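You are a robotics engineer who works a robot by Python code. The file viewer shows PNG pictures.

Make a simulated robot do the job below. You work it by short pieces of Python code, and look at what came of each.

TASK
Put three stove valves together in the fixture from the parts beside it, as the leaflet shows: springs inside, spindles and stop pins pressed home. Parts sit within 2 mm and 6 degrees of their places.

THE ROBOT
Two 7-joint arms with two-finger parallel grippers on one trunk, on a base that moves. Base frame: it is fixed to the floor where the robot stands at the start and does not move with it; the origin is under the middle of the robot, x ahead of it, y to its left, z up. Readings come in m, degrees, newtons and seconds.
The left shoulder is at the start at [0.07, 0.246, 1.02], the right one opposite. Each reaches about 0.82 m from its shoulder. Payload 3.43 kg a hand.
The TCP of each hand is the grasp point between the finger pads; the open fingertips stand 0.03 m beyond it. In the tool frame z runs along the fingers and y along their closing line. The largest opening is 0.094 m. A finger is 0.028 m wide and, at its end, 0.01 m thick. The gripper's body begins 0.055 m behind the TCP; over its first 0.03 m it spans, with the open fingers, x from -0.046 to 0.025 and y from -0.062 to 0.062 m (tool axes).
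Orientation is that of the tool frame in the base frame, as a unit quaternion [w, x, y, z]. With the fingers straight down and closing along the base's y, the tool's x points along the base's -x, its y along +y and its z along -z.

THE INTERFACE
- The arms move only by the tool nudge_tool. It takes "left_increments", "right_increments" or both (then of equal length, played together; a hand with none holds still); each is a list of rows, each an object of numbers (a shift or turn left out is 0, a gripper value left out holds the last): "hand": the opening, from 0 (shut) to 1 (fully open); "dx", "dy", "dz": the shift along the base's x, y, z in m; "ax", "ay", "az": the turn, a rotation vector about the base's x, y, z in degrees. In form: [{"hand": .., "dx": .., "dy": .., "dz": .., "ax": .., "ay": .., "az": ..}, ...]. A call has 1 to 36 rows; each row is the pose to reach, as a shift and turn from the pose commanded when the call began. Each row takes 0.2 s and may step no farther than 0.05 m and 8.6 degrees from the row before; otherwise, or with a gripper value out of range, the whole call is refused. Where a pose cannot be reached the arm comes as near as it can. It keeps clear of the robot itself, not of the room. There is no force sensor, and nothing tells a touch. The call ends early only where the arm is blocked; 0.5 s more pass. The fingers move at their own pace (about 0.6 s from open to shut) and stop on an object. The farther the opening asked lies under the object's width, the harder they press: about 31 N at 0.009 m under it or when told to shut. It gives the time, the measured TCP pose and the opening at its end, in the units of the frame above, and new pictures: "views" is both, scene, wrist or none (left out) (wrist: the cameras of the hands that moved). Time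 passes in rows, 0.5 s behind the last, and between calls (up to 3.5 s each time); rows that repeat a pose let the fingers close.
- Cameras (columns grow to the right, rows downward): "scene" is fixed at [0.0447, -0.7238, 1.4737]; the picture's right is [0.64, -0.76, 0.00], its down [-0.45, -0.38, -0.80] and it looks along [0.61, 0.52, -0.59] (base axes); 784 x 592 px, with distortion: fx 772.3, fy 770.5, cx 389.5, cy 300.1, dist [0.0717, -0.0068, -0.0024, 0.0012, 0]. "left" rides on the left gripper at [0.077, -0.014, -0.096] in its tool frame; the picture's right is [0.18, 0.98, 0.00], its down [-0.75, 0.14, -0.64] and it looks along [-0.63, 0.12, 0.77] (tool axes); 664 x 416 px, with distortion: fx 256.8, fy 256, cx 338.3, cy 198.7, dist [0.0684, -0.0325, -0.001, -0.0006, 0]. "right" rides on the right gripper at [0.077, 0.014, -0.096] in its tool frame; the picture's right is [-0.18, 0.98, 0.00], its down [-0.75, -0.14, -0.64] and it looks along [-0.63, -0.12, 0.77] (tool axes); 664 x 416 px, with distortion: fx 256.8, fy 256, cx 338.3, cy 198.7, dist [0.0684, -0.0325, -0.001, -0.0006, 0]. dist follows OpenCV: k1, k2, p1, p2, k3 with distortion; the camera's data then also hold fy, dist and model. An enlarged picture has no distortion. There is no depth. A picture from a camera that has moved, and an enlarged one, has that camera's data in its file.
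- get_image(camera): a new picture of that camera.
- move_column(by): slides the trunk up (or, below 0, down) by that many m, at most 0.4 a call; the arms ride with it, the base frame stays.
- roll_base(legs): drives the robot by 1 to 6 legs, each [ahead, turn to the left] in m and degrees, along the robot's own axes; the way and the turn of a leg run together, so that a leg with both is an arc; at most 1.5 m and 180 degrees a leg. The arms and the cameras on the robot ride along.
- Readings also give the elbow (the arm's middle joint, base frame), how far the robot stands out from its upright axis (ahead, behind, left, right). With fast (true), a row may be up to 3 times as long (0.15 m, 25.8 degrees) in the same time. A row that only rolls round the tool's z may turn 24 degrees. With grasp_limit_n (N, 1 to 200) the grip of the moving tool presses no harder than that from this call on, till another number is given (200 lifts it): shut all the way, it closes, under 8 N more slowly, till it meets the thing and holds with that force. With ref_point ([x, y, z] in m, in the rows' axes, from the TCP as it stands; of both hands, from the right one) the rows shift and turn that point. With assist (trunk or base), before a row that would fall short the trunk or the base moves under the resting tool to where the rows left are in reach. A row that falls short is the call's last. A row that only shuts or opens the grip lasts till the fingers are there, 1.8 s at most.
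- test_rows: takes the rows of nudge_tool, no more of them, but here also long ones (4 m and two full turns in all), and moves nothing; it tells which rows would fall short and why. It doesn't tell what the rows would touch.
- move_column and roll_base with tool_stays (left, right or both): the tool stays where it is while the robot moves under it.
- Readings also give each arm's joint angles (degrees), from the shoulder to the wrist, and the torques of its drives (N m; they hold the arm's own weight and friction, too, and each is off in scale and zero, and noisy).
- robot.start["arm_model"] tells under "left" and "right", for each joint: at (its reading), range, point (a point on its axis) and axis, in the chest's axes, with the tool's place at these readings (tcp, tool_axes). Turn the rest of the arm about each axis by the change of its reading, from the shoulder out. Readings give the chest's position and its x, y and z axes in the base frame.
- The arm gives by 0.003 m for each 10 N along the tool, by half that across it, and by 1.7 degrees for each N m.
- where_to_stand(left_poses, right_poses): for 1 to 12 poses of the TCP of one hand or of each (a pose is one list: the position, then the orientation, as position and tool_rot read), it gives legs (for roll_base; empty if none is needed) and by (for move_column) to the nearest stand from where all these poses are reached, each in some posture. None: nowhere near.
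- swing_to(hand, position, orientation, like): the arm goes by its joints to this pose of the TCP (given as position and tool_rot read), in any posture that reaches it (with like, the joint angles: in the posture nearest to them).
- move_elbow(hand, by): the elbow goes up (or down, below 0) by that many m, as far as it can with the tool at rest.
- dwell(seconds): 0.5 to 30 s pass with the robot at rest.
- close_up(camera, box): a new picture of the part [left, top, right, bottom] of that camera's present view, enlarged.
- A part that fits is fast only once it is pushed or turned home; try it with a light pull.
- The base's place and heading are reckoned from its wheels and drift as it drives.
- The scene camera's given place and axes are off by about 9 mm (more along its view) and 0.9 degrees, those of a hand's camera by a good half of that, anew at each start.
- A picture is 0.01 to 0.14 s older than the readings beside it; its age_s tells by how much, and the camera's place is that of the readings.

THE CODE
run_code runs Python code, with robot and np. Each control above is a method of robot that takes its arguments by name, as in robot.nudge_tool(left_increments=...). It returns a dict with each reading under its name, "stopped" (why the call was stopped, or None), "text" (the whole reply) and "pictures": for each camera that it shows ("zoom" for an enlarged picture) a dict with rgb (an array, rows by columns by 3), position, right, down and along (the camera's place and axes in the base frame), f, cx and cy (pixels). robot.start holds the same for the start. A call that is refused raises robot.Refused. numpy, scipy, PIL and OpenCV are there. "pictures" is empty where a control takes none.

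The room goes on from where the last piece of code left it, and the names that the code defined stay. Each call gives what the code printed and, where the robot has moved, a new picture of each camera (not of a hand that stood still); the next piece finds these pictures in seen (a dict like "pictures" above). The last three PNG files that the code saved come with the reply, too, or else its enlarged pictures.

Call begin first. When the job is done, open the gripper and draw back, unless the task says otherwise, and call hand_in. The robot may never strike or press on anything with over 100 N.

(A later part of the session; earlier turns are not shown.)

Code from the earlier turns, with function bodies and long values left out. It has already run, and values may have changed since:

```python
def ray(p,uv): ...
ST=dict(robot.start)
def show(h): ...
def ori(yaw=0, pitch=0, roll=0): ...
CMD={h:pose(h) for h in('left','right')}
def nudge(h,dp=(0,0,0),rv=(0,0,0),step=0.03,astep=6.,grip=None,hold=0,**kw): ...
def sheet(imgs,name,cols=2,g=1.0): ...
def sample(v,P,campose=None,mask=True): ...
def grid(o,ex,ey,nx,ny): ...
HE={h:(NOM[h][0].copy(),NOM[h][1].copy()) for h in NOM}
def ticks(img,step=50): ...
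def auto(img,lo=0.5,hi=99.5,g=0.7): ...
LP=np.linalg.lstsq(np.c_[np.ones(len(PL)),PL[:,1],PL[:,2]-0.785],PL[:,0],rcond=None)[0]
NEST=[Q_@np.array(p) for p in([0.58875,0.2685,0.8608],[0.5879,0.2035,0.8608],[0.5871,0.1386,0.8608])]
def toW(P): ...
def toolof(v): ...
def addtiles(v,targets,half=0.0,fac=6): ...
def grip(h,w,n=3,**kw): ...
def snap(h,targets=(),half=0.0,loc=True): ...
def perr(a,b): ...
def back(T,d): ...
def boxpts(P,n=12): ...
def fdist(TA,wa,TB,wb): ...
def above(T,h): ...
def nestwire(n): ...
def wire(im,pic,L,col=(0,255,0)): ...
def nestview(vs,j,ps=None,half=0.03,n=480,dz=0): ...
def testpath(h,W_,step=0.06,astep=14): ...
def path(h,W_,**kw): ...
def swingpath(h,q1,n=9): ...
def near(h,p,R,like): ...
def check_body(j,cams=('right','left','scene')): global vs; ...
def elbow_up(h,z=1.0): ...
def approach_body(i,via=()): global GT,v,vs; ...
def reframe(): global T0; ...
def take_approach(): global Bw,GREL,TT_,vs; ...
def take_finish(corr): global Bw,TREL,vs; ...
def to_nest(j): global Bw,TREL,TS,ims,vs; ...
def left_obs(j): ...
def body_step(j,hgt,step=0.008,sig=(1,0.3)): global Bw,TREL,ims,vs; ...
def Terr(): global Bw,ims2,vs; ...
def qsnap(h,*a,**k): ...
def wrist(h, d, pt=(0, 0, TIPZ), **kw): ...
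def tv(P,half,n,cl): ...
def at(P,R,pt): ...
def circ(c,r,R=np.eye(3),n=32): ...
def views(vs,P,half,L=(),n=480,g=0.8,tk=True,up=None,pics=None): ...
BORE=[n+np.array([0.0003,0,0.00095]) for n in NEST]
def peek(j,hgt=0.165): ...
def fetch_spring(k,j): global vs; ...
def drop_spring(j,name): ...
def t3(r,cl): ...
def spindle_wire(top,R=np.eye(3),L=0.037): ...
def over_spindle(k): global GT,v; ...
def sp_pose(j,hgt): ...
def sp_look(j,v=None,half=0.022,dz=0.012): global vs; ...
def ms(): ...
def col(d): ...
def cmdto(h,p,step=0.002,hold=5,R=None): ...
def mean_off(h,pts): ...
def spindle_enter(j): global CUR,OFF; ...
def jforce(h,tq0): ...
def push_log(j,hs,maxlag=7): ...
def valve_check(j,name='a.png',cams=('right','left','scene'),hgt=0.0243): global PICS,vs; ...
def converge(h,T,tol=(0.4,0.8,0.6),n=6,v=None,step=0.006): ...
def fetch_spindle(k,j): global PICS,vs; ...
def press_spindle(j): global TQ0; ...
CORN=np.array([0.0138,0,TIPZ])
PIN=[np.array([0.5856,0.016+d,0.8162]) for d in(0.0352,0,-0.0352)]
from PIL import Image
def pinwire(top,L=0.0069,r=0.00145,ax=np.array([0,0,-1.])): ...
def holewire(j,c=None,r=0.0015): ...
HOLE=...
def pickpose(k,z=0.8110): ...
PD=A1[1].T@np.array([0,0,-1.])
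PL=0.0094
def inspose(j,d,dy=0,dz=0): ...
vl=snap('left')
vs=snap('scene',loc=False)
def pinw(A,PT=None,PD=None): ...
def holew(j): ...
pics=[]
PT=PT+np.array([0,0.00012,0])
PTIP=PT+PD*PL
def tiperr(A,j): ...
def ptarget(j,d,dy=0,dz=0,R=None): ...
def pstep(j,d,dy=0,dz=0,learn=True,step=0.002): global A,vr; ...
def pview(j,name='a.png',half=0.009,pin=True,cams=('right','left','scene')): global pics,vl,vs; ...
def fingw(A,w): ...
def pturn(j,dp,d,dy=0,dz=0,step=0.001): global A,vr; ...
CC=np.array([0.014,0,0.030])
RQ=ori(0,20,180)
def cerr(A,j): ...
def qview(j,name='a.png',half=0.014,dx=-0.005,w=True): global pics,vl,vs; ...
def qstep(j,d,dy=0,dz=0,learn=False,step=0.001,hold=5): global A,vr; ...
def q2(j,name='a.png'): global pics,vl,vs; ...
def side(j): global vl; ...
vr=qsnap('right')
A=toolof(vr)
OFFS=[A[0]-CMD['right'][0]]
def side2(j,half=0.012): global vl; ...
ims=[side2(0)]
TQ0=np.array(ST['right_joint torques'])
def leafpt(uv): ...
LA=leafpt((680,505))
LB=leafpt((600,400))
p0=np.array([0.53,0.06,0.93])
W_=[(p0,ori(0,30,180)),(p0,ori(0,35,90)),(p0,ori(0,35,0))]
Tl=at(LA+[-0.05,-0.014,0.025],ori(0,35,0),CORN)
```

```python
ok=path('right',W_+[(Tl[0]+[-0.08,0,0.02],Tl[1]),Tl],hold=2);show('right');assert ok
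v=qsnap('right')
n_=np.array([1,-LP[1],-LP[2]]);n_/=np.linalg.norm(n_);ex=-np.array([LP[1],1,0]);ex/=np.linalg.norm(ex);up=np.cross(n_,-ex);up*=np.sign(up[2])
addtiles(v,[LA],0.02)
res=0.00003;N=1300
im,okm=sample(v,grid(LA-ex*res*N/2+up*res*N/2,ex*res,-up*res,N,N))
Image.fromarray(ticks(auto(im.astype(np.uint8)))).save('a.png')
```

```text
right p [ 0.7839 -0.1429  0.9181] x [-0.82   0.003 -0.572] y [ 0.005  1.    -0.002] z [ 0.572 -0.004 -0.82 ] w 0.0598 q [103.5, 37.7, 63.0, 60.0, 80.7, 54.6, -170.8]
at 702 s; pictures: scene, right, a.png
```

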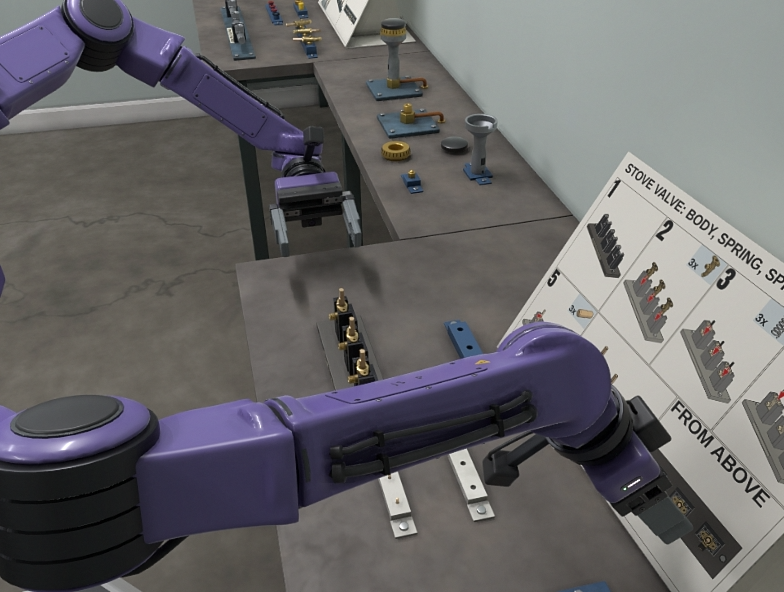

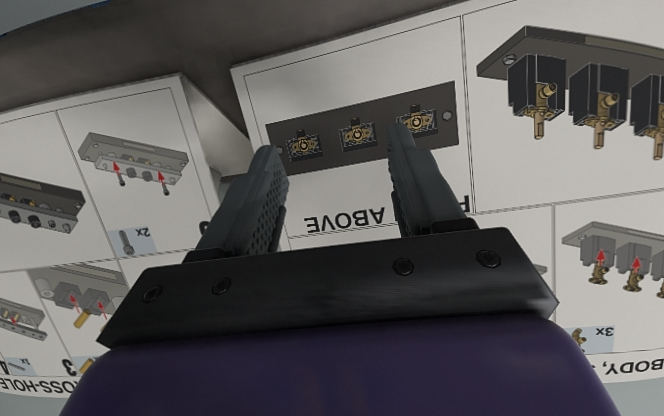

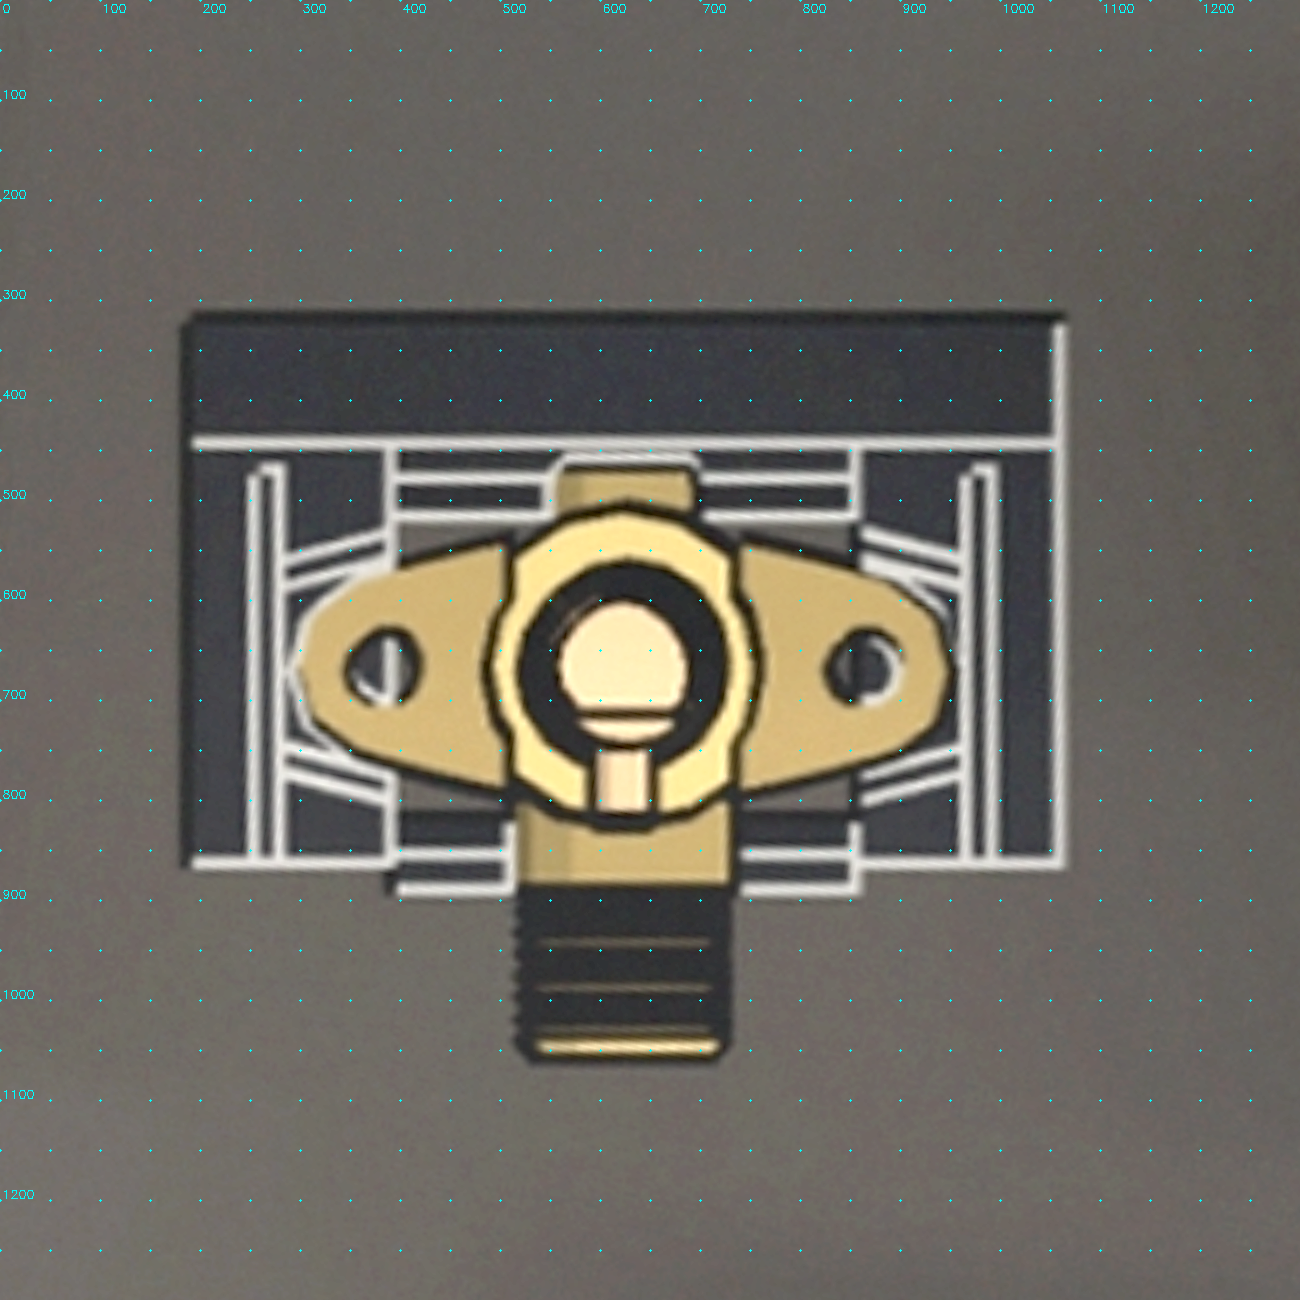

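```python
PA=48;RP=ori(0,PA,0)
def pickpose(k,z=0.8115): return at([PIN[k][0]-0.0003,PIN[k][1]-0.0001,z],RP,CORN)
k=1;T=pickpose(k)
ok=path('right',[(Tl[0]+[-0.10,0,0.02],Tl[1]),(T[0]+[0,0,0.07],RP)],hold=2);assert ok
print(toW(ST['right_elbow']))
ok=path('right',[above(T,0.03),above(T,0.012)],grip=0.012/0.094,hold=4);show('right');assert ok
v=converge('right',above(T,0.012),tol=(1.0,1.0,1.2))
print(toolof(v)[0]+toolof(v)[1]@HE['right'][0])
ims=views([v],PIN[k]+[0,0,0.002],0.012,pinwire(PIN[k]),n=600)
vs=snap('scene',loc=False);ims+=views([vs],np.array([0.47,0.03,0.84]),0.08,n=600)
sheet(ims,'a.png',2)
```

```text
[ 0.2913 -0.267   1.1487]
right p [0.5752 0.015  0.8533] x [-0.667  0.001 -0.745] y [0.001 1.    0.   ] z [ 0.745 -0.    -0.667] w 0.0123 q [107.6, 49.9, 53.2, 125.0, 12.0, 70.5, -101.0]
  err [ 2.19 -0.6   0.18] [ 0.07 -0.12 -0.13]
  err [0.31 0.02 0.34] [ 0.07 -0.12 -0.18]
[0.4489 0.0323 0.8637]
at 709 s; pictures: scene, right, a.png
```

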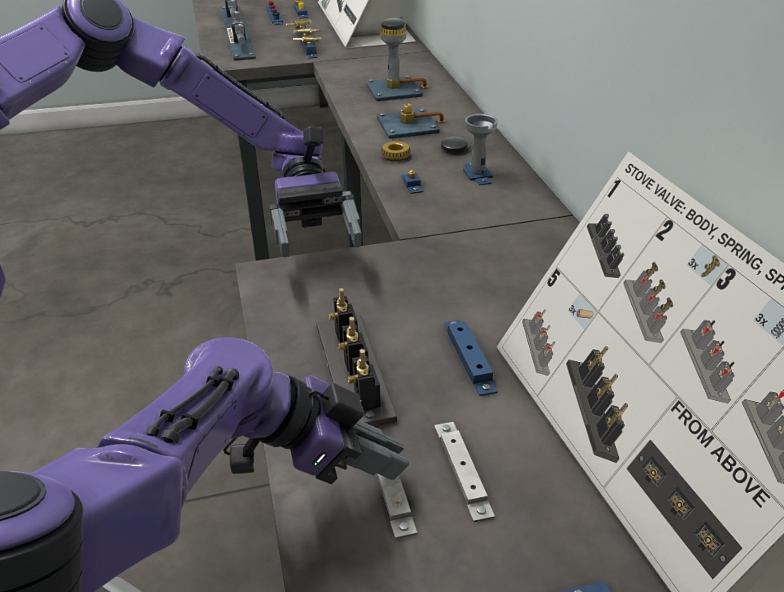

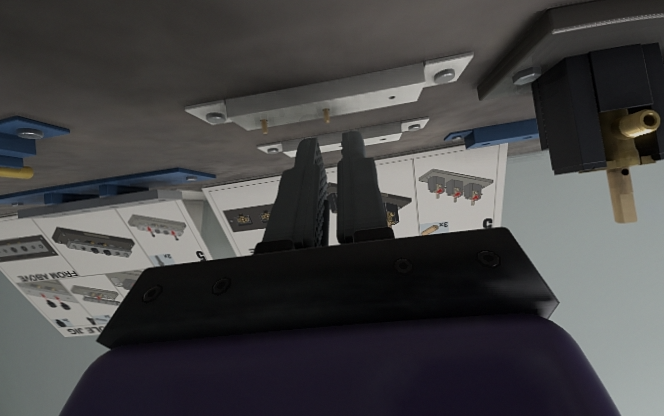

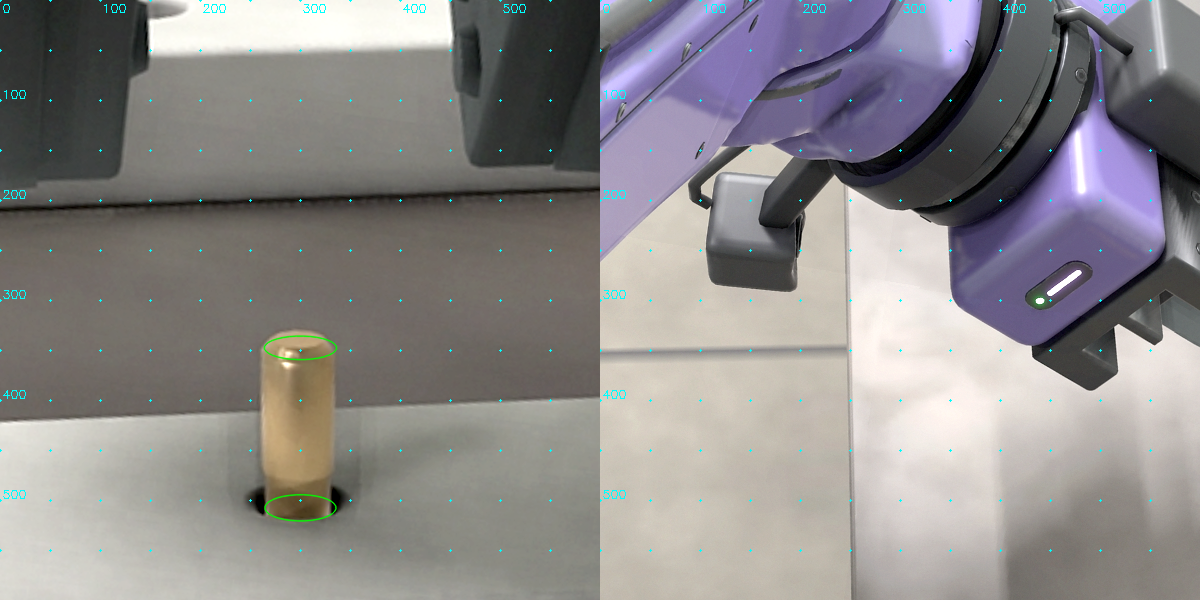

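```python
def pickpin(k,v):
    global PT,PD,PTIP
    T=pickpose(k);A=toolof(v);off=A[0]-CMD['right'][0]
    cmdto('right',T[0]-off+[0,0,0.0012],step=0.004)
    v=converge('right',T,tol=(0.5,0.55,0.4),n=8)
    A0=toolof(v);print('corner',A0[0]+A0[1]@CORN)
    ims=views([v],PIN[k]+[0,0,-0.002],0.012,pinwire(PIN[k]),n=600)
    print(grip('right',0.0,n=5,grasp_limit_n=200))
    v1=qsnap('right');A1=toolof(v1);print(perr(A1,A0))
    ims+=views([v1],PIN[k]+[0,0,-0.002],0.012,pinwire(PIN[k]),n=600)
    nudge('right',(0,0,0.012),step=0.002,hold=3);show('right')
    v2=qsnap('right');A2=toolof(v2)
    PT=A1[1].T@(PIN[k]-A1[0]);PT[1]=0.0002;PD=A1[1].T@np.array([0,0,-1.]);PTIP=PT+PD*PL;print(PT,PD)
    top=A2[0]+A2[1]@PT
    ims+=views([v2],top+[0,0,-0.006],0.012,pinwire(top,PL),n=600)
    sheet(ims,'a.png',3)
pickpin(1,v)
```

```text
err [-0.71 -0.23  0.33] [ 0.06 -0.17 -0.12]
  err [-0.45 -0.08 -0.02] [ 0.06 -0.17 -0.14]
corner [0.5849 0.0158 0.8115]
0.0018
(array([ 0.15, -0.06, -0.13]), array([-0.  ,  0.02,  0.03]))
right p [0.5721 0.0168 0.8532] x [-0.667  0.001 -0.745] y [0.001 1.    0.   ] z [ 0.745 -0.    -0.667] w 0.0018 q [108.1, 49.8, 52.6, 125.6, 11.7, 70.8, -100.5]
[0.0099 0.0002 0.0265] [ 0.7448 -0.001   0.6673]
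at 715 s; pictures: scene, right, a.png
```

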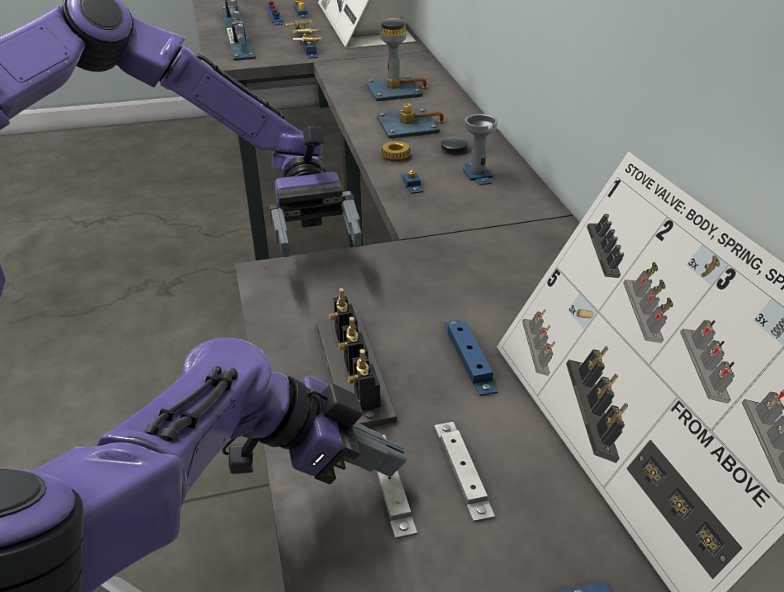

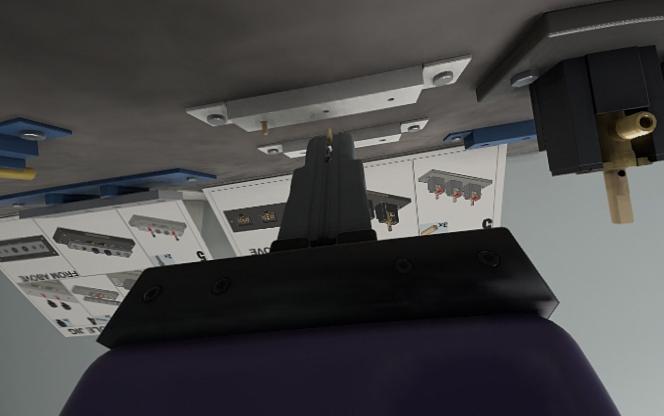

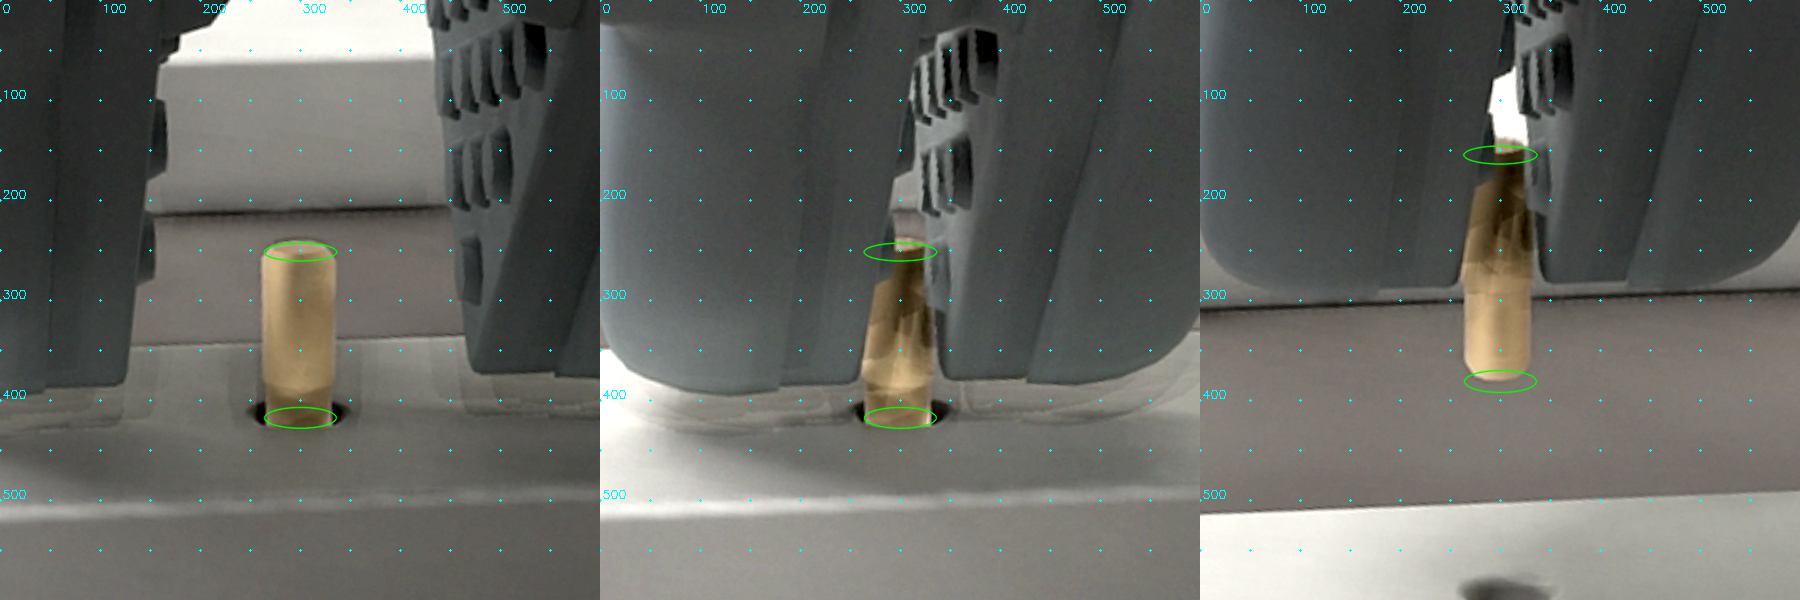

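```python
PT=PT-PD*0.0003;PTIP=PT+PD*PL
RI=ori(0,36,180)
def inspose(j,d,dy=0,dz=0): return at(HOLE[j]+[-d,dy,dz],RI,PTIP)
def tovalve(j):
    global vr,vl,vs,A,OFFS,pics
    p0=np.array([0.53,0.06,0.92]);T=inspose(j,0.010,0,0.0005)
    assert path('right',[(p0,RP),(p0,ori(0,42,90)),(p0,RI),(T[0]+[-0.03,0,0.04],RI),(T[0]+[-0.01,0,0.012],RI),T],hold=4);show('right');print(toW(ST['right_elbow']))
    y=NEST[j][1];assert path('left',[([0.58,y+0.155,0.915 if j==2 else 0.897],ori(-90,78,180))],hold=4);show('left')
    vr=snap('right');vl=snap('left');vs=snap('scene',loc=False)
    A=toolof(vr);OFFS=[A[0]-CMD['right'][0]];print('tip-hole',tiperr(A,j),'dir',A[1]@PD)
    pics=[];sheet(views([vr,vl,vs],HOLE[j]+[-0.006,0,0],0.012,pinw(A)+holew(j),n=640,pics=pics),'a.png',3)
tovalve(1)
```

```text
right p [0.5404 0.2114 0.8807] x [0.81  0.003 0.586] y [ 0.004 -1.     0.001] z [ 0.586  0.001 -0.81 ] w 0.0018 q [78.1, 19.1, 93.0, 108.9, 7.1, 111.2, 50.6]
[ 0.3855 -0.1235  1.0221]
left p [0.581  0.3667 0.8938] x [ 0.002 -0.21   0.978] y [-1.    -0.     0.002] z [-0.    -0.978 -0.21 ] w 0.0943 q [112.5, 46.9, 31.0, 86.8, 49.5, -74.6, 72.9]
  pnp right shift [-1.69  0.12 -0.29] [ 0.07 -0.04 -0.02] [(60, 0.307)]
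  pnp left shift [-0.82  0.31  0.84] [ 0.02 -0.07 -0.06] [(12, 0.029), (215, 0.294)]
tip-hole [-10.6716   0.2277  -0.1685] dir [ 0.9947  0.0046 -0.1032]
at 731 s; pictures: scene, right, left, a.png
```

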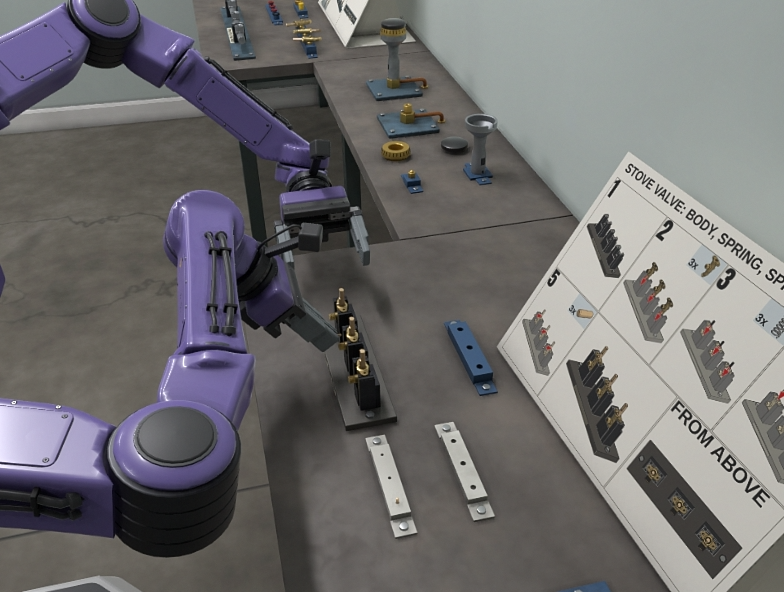

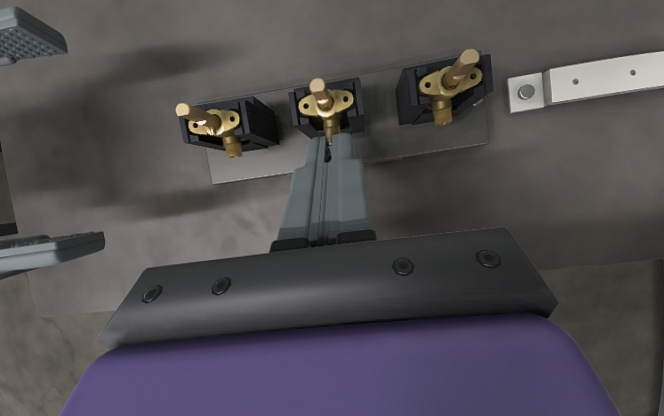

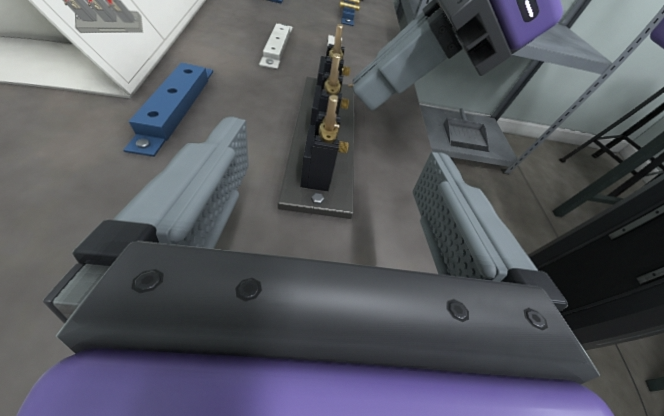

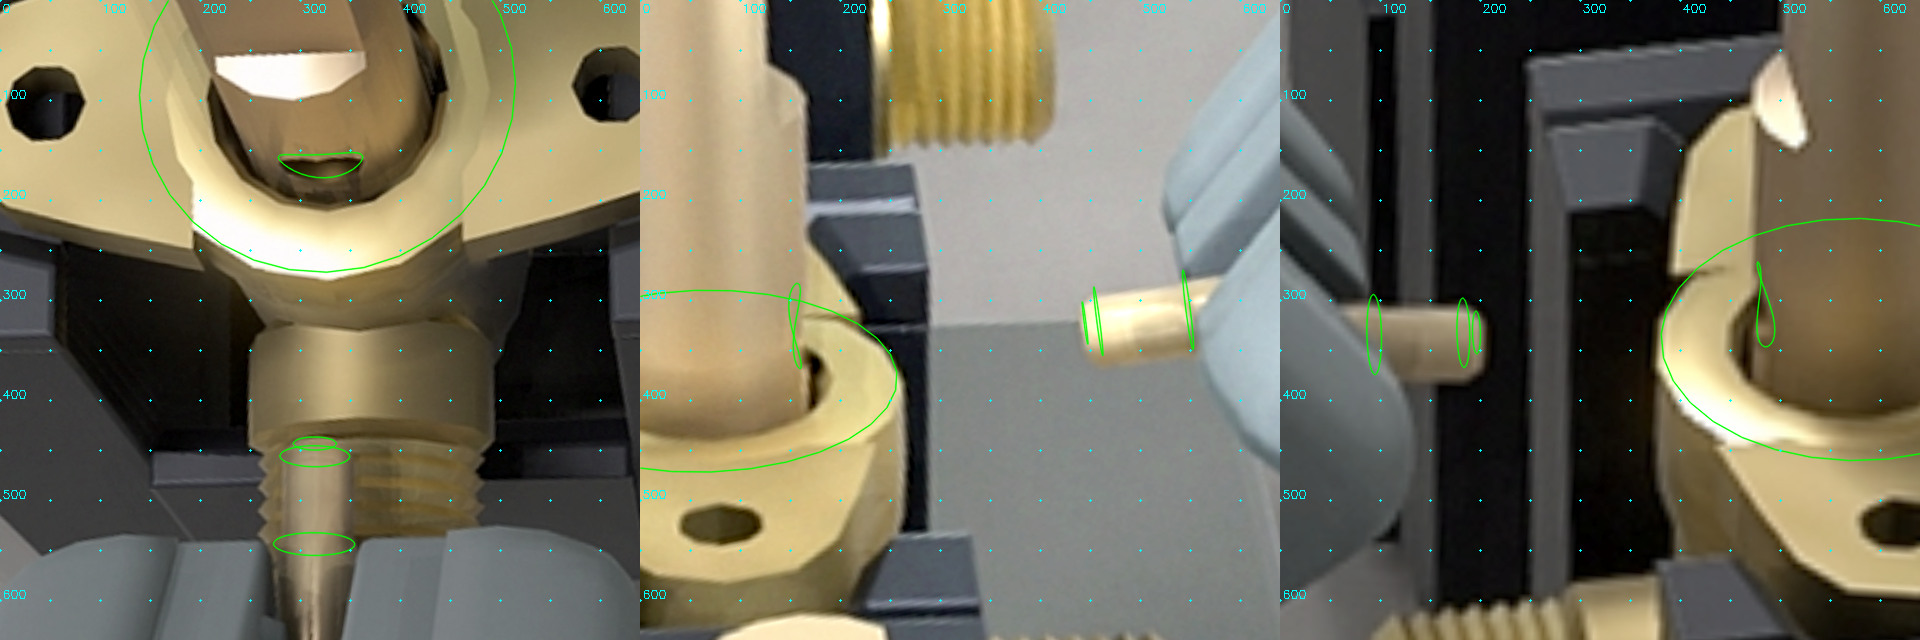

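```python
PT=PT+A[1].T@np.array([0.00005,-0.0001,-0.00038]);PTIP=PT+PD*PL
for d,dz in((0.0088,0),(0.0074,0),(0.006,0),(0.0046,0.0002),(0.0032,0.0003),(0.0016,0.0001)):
    pstep(1,d,dz=dz)
print(np.mean(OFFS,0)*1000,np.std(OFFS,0)*1000)
pview(1)
```

```text
want [-8.8  0.   0. ] got [-8.19 -0.1   0.15] off [-0.04  0.02 -0.48]
want [-7.4  0.   0. ] got [-7.23 -0.29 -0.04] off [-0.19 -0.24 -0.62]
want [-6.  0.  0.] got [-5.99 -0.21 -0.37] off [-0.28 -0.23 -0.95]
want [-4.6  0.   0.2] got [-4.6   0.64 -0.56] off [-0.29  0.54 -1.42]
want [-3.2  0.   0.3] got [-2.63  0.26  0.31] off [ 0.28  0.31 -0.82]
want [-1.6  0.   0.1] got [-1.19  0.38 -0.08] off [ 0.21  0.48 -1.  ]
[-0.1373  0.1415 -0.8468] [0.2967 0.2931 0.2932]
at 738 s; pictures: scene, right, a.png
```

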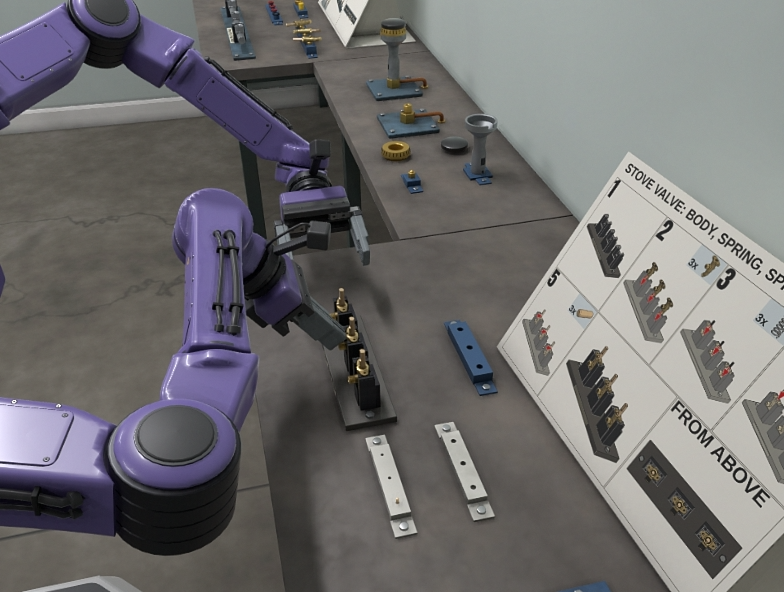

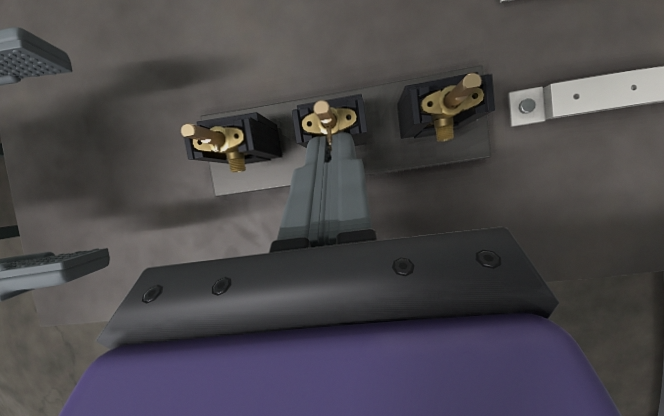

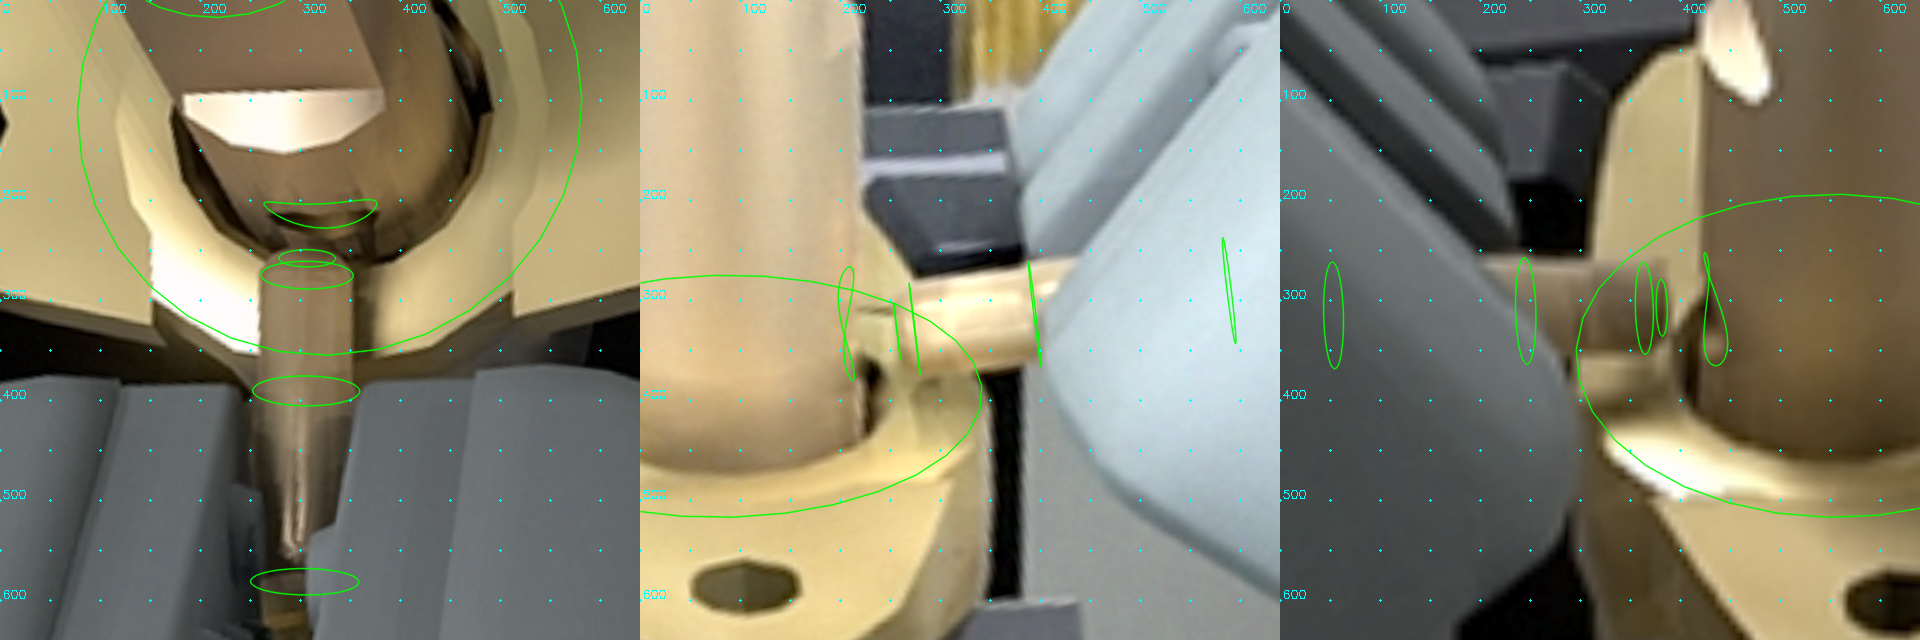

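```python
pstep(1,-0.0013,dy=-0.00025,dz=0.0,learn=False,step=0.001)
pview(1)
```

```text
want [ 1.3  -0.25  0.  ] got [ 0.98 -0.41 -0.27] off [-0.46 -0.   -1.11]
at 740 s; pictures: scene, a.png
```

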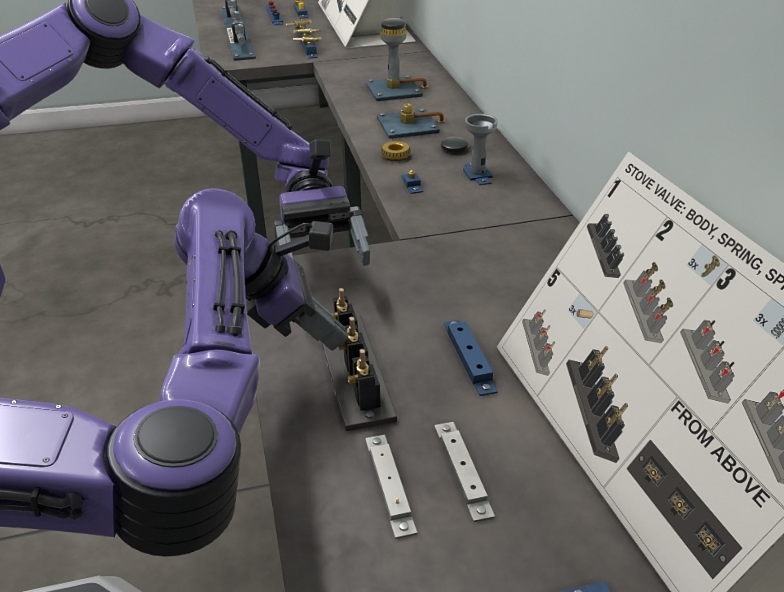

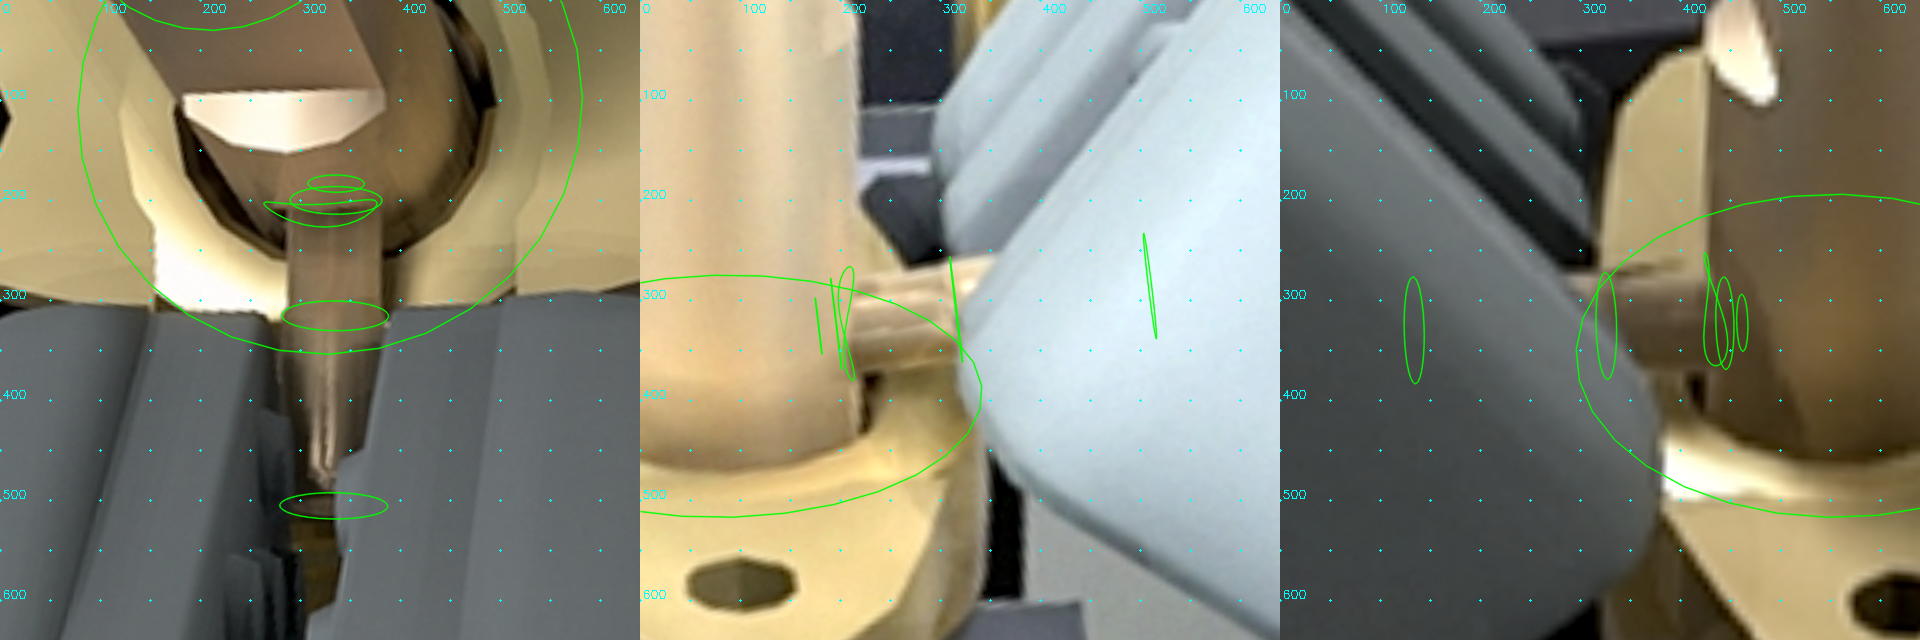

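```python
pstep(1,-0.0032,dy=-0.0001,dz=0.0001,learn=False,step=0.001)
pview(1)
```

```text
want [ 3.2 -0.1  0.1] got [3.35 0.38 0.44] off [ 0.03  0.61 -0.48]
at 742 s; pictures: scene, a.png
```

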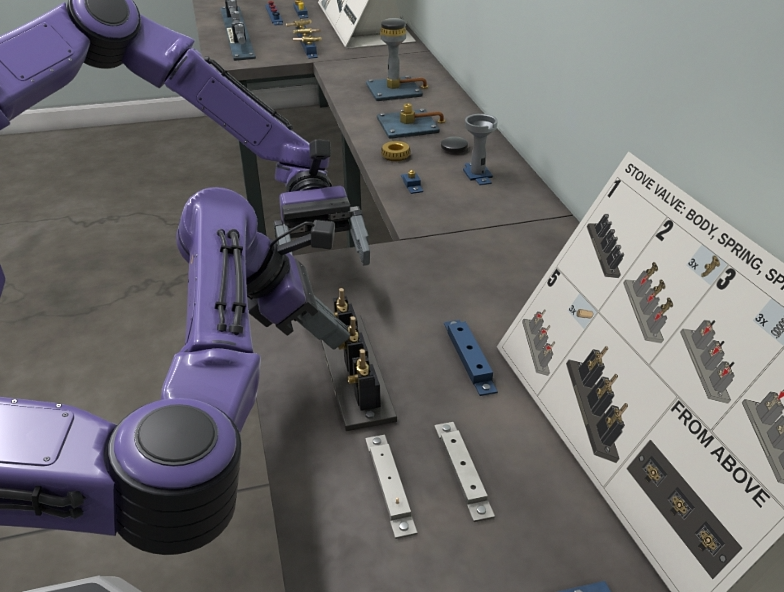

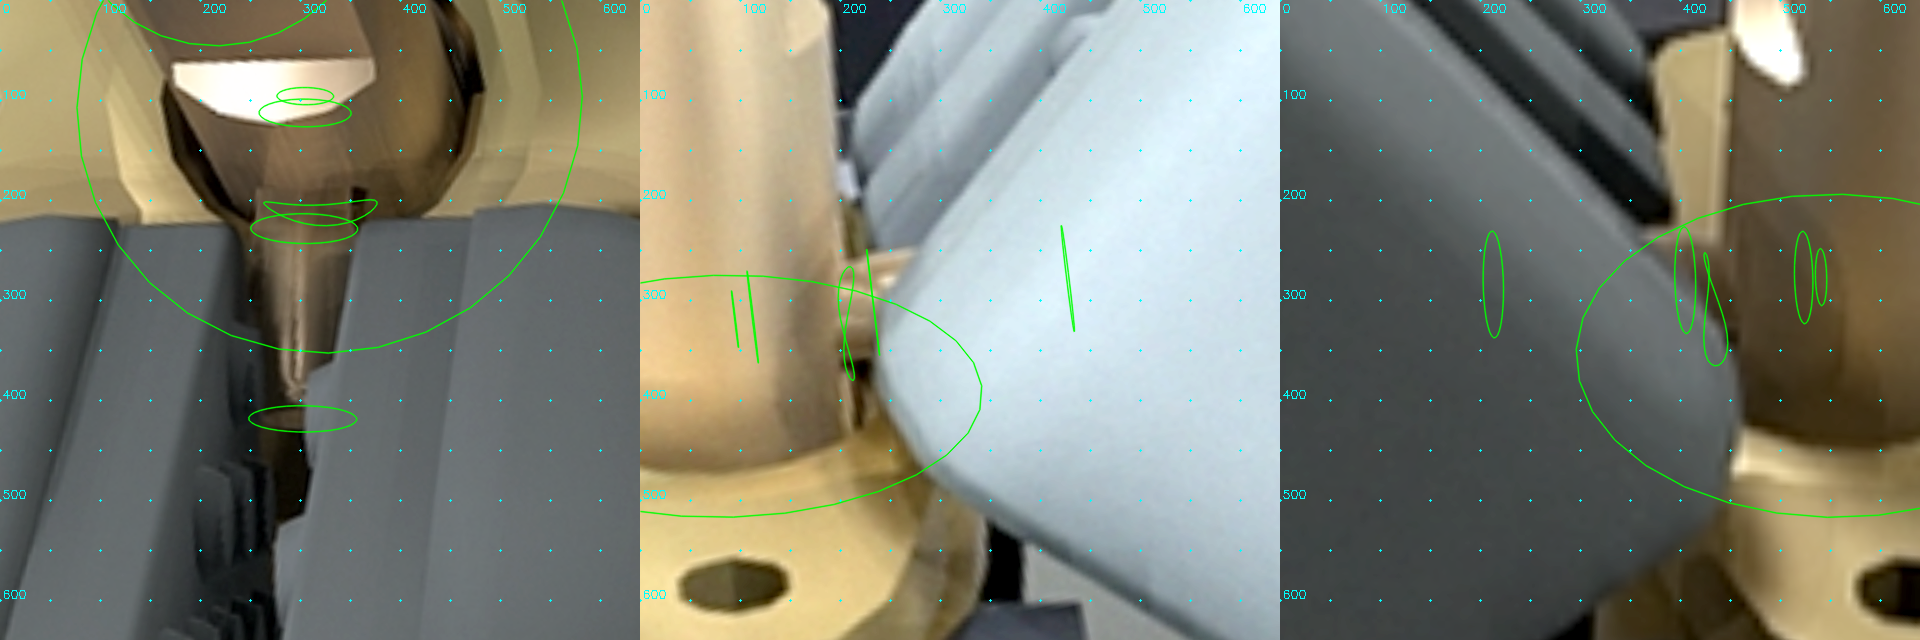

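```python
def release_and_line(j):
    global vr,A,OFFS
    grip('right',0.008,n=4);grip('right',0.013,n=3)
    nudge('right',(-0.006,0,0.010),step=0.003)
    Tq=at(HOLE[j]+[-0.0135,0.0002,-0.0005],RQ,CC)
    assert path('right',[(Tq[0]+[-0.004,0,0.010],RQ)],grip=0.0,hold=3)
    assert path('right',[(Tq[0]+[-0.001,0,0.001],RQ)],step=0.004,hold=5);show('right')
    vr=qsnap('right');A=toolof(vr);OFFS=[A[0]-CMD['right'][0]]
    print(cerr(A,j),OFFS[0]*1000)
    qview(j)
release_and_line(1)
```

```text
right p [0.5452 0.2108 0.8868] x [0.941 0.001 0.338] y [ 0.002 -1.    -0.001] z [ 0.338  0.002 -0.941] w 0.0001 q [78.9, 16.8, 98.9, 99.0, 23.2, 114.0, 40.3]
[-14.3955   0.3913   0.1116] [ 0.2075  0.054  -0.2862]
at 748 s; pictures: scene, right, a.png
```

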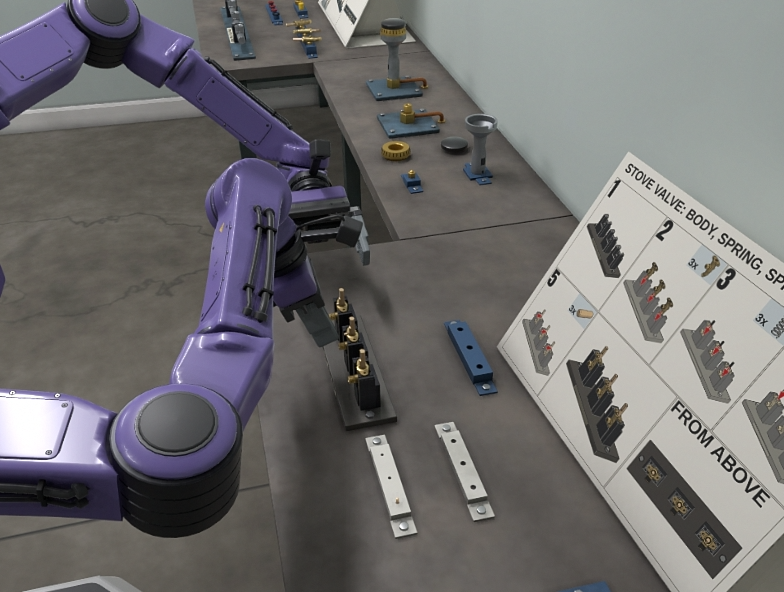

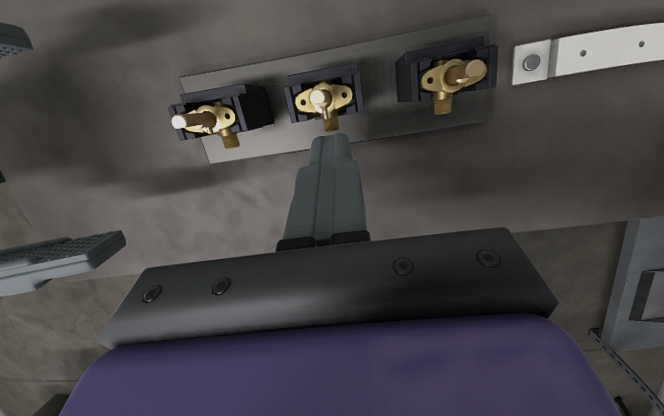

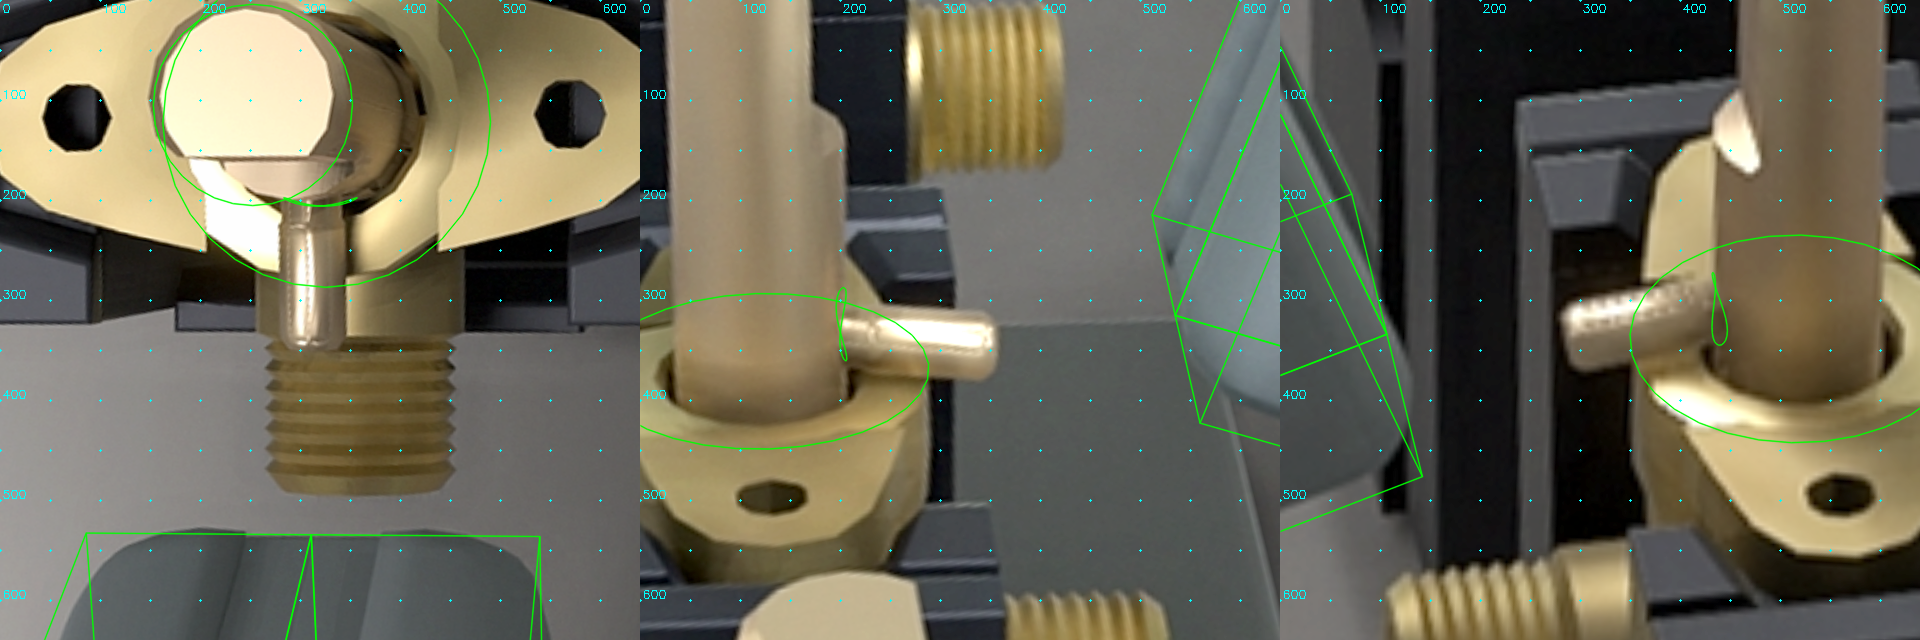

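```python
def push1(j,dy):
    global TQ0
    for d in(0.012,0.010,0.008): qstep(j,d,dy,-0.0008,True)
    TQ0=np.array(ST['right_joint torques']);ims=[]
    for d,dz in((0.0053,-0.0006),(0.003,-0.0003),(0.001,-0.0003)):
        qstep(j,d,dy,dz);print(jforce('right',TQ0));ims.append(side(j))
        e=cerr(A,j)
        if abs(e[2]+0.2)>1.2: print('height off');break
    ims+=views([vr,vl,snap('scene',loc=False)],BORE[j]+[0,0,-0.003],0.033,[],n=560)
    sheet(ims,'a.png',3)
push1(1,0.0002)
```

```text
want [-12.    0.2  -0.8] got [-12.07   0.35  -1.32] lag [-0.08  0.14 -0.53]
want [-10.    0.2  -0.8] got [-10.03   0.38  -0.53] lag [-0.04  0.2   0.27]
want [-8.   0.2 -0.8] got [-8.18  0.15 -1.01] lag [-0.15 -0.04 -0.18]
want [-5.3  0.2 -0.6] got [-4.8  -0.36 -0.75] lag [ 0.49 -0.56 -0.16]
[ 0.2574 -0.0471 -0.0961]
want [-3.   0.2 -0.3] got [-3.29  0.16 -0.68] lag [-0.29 -0.06 -0.39]
[2.9121 0.5069 0.1823]
want [-1.   0.2 -0.3] got [-3.02  0.86 -0.01] lag [-1.88  0.68  0.43]
[ 6.5788 -0.1132  0.1756]
at 758 s; pictures: scene, right, a.png
```

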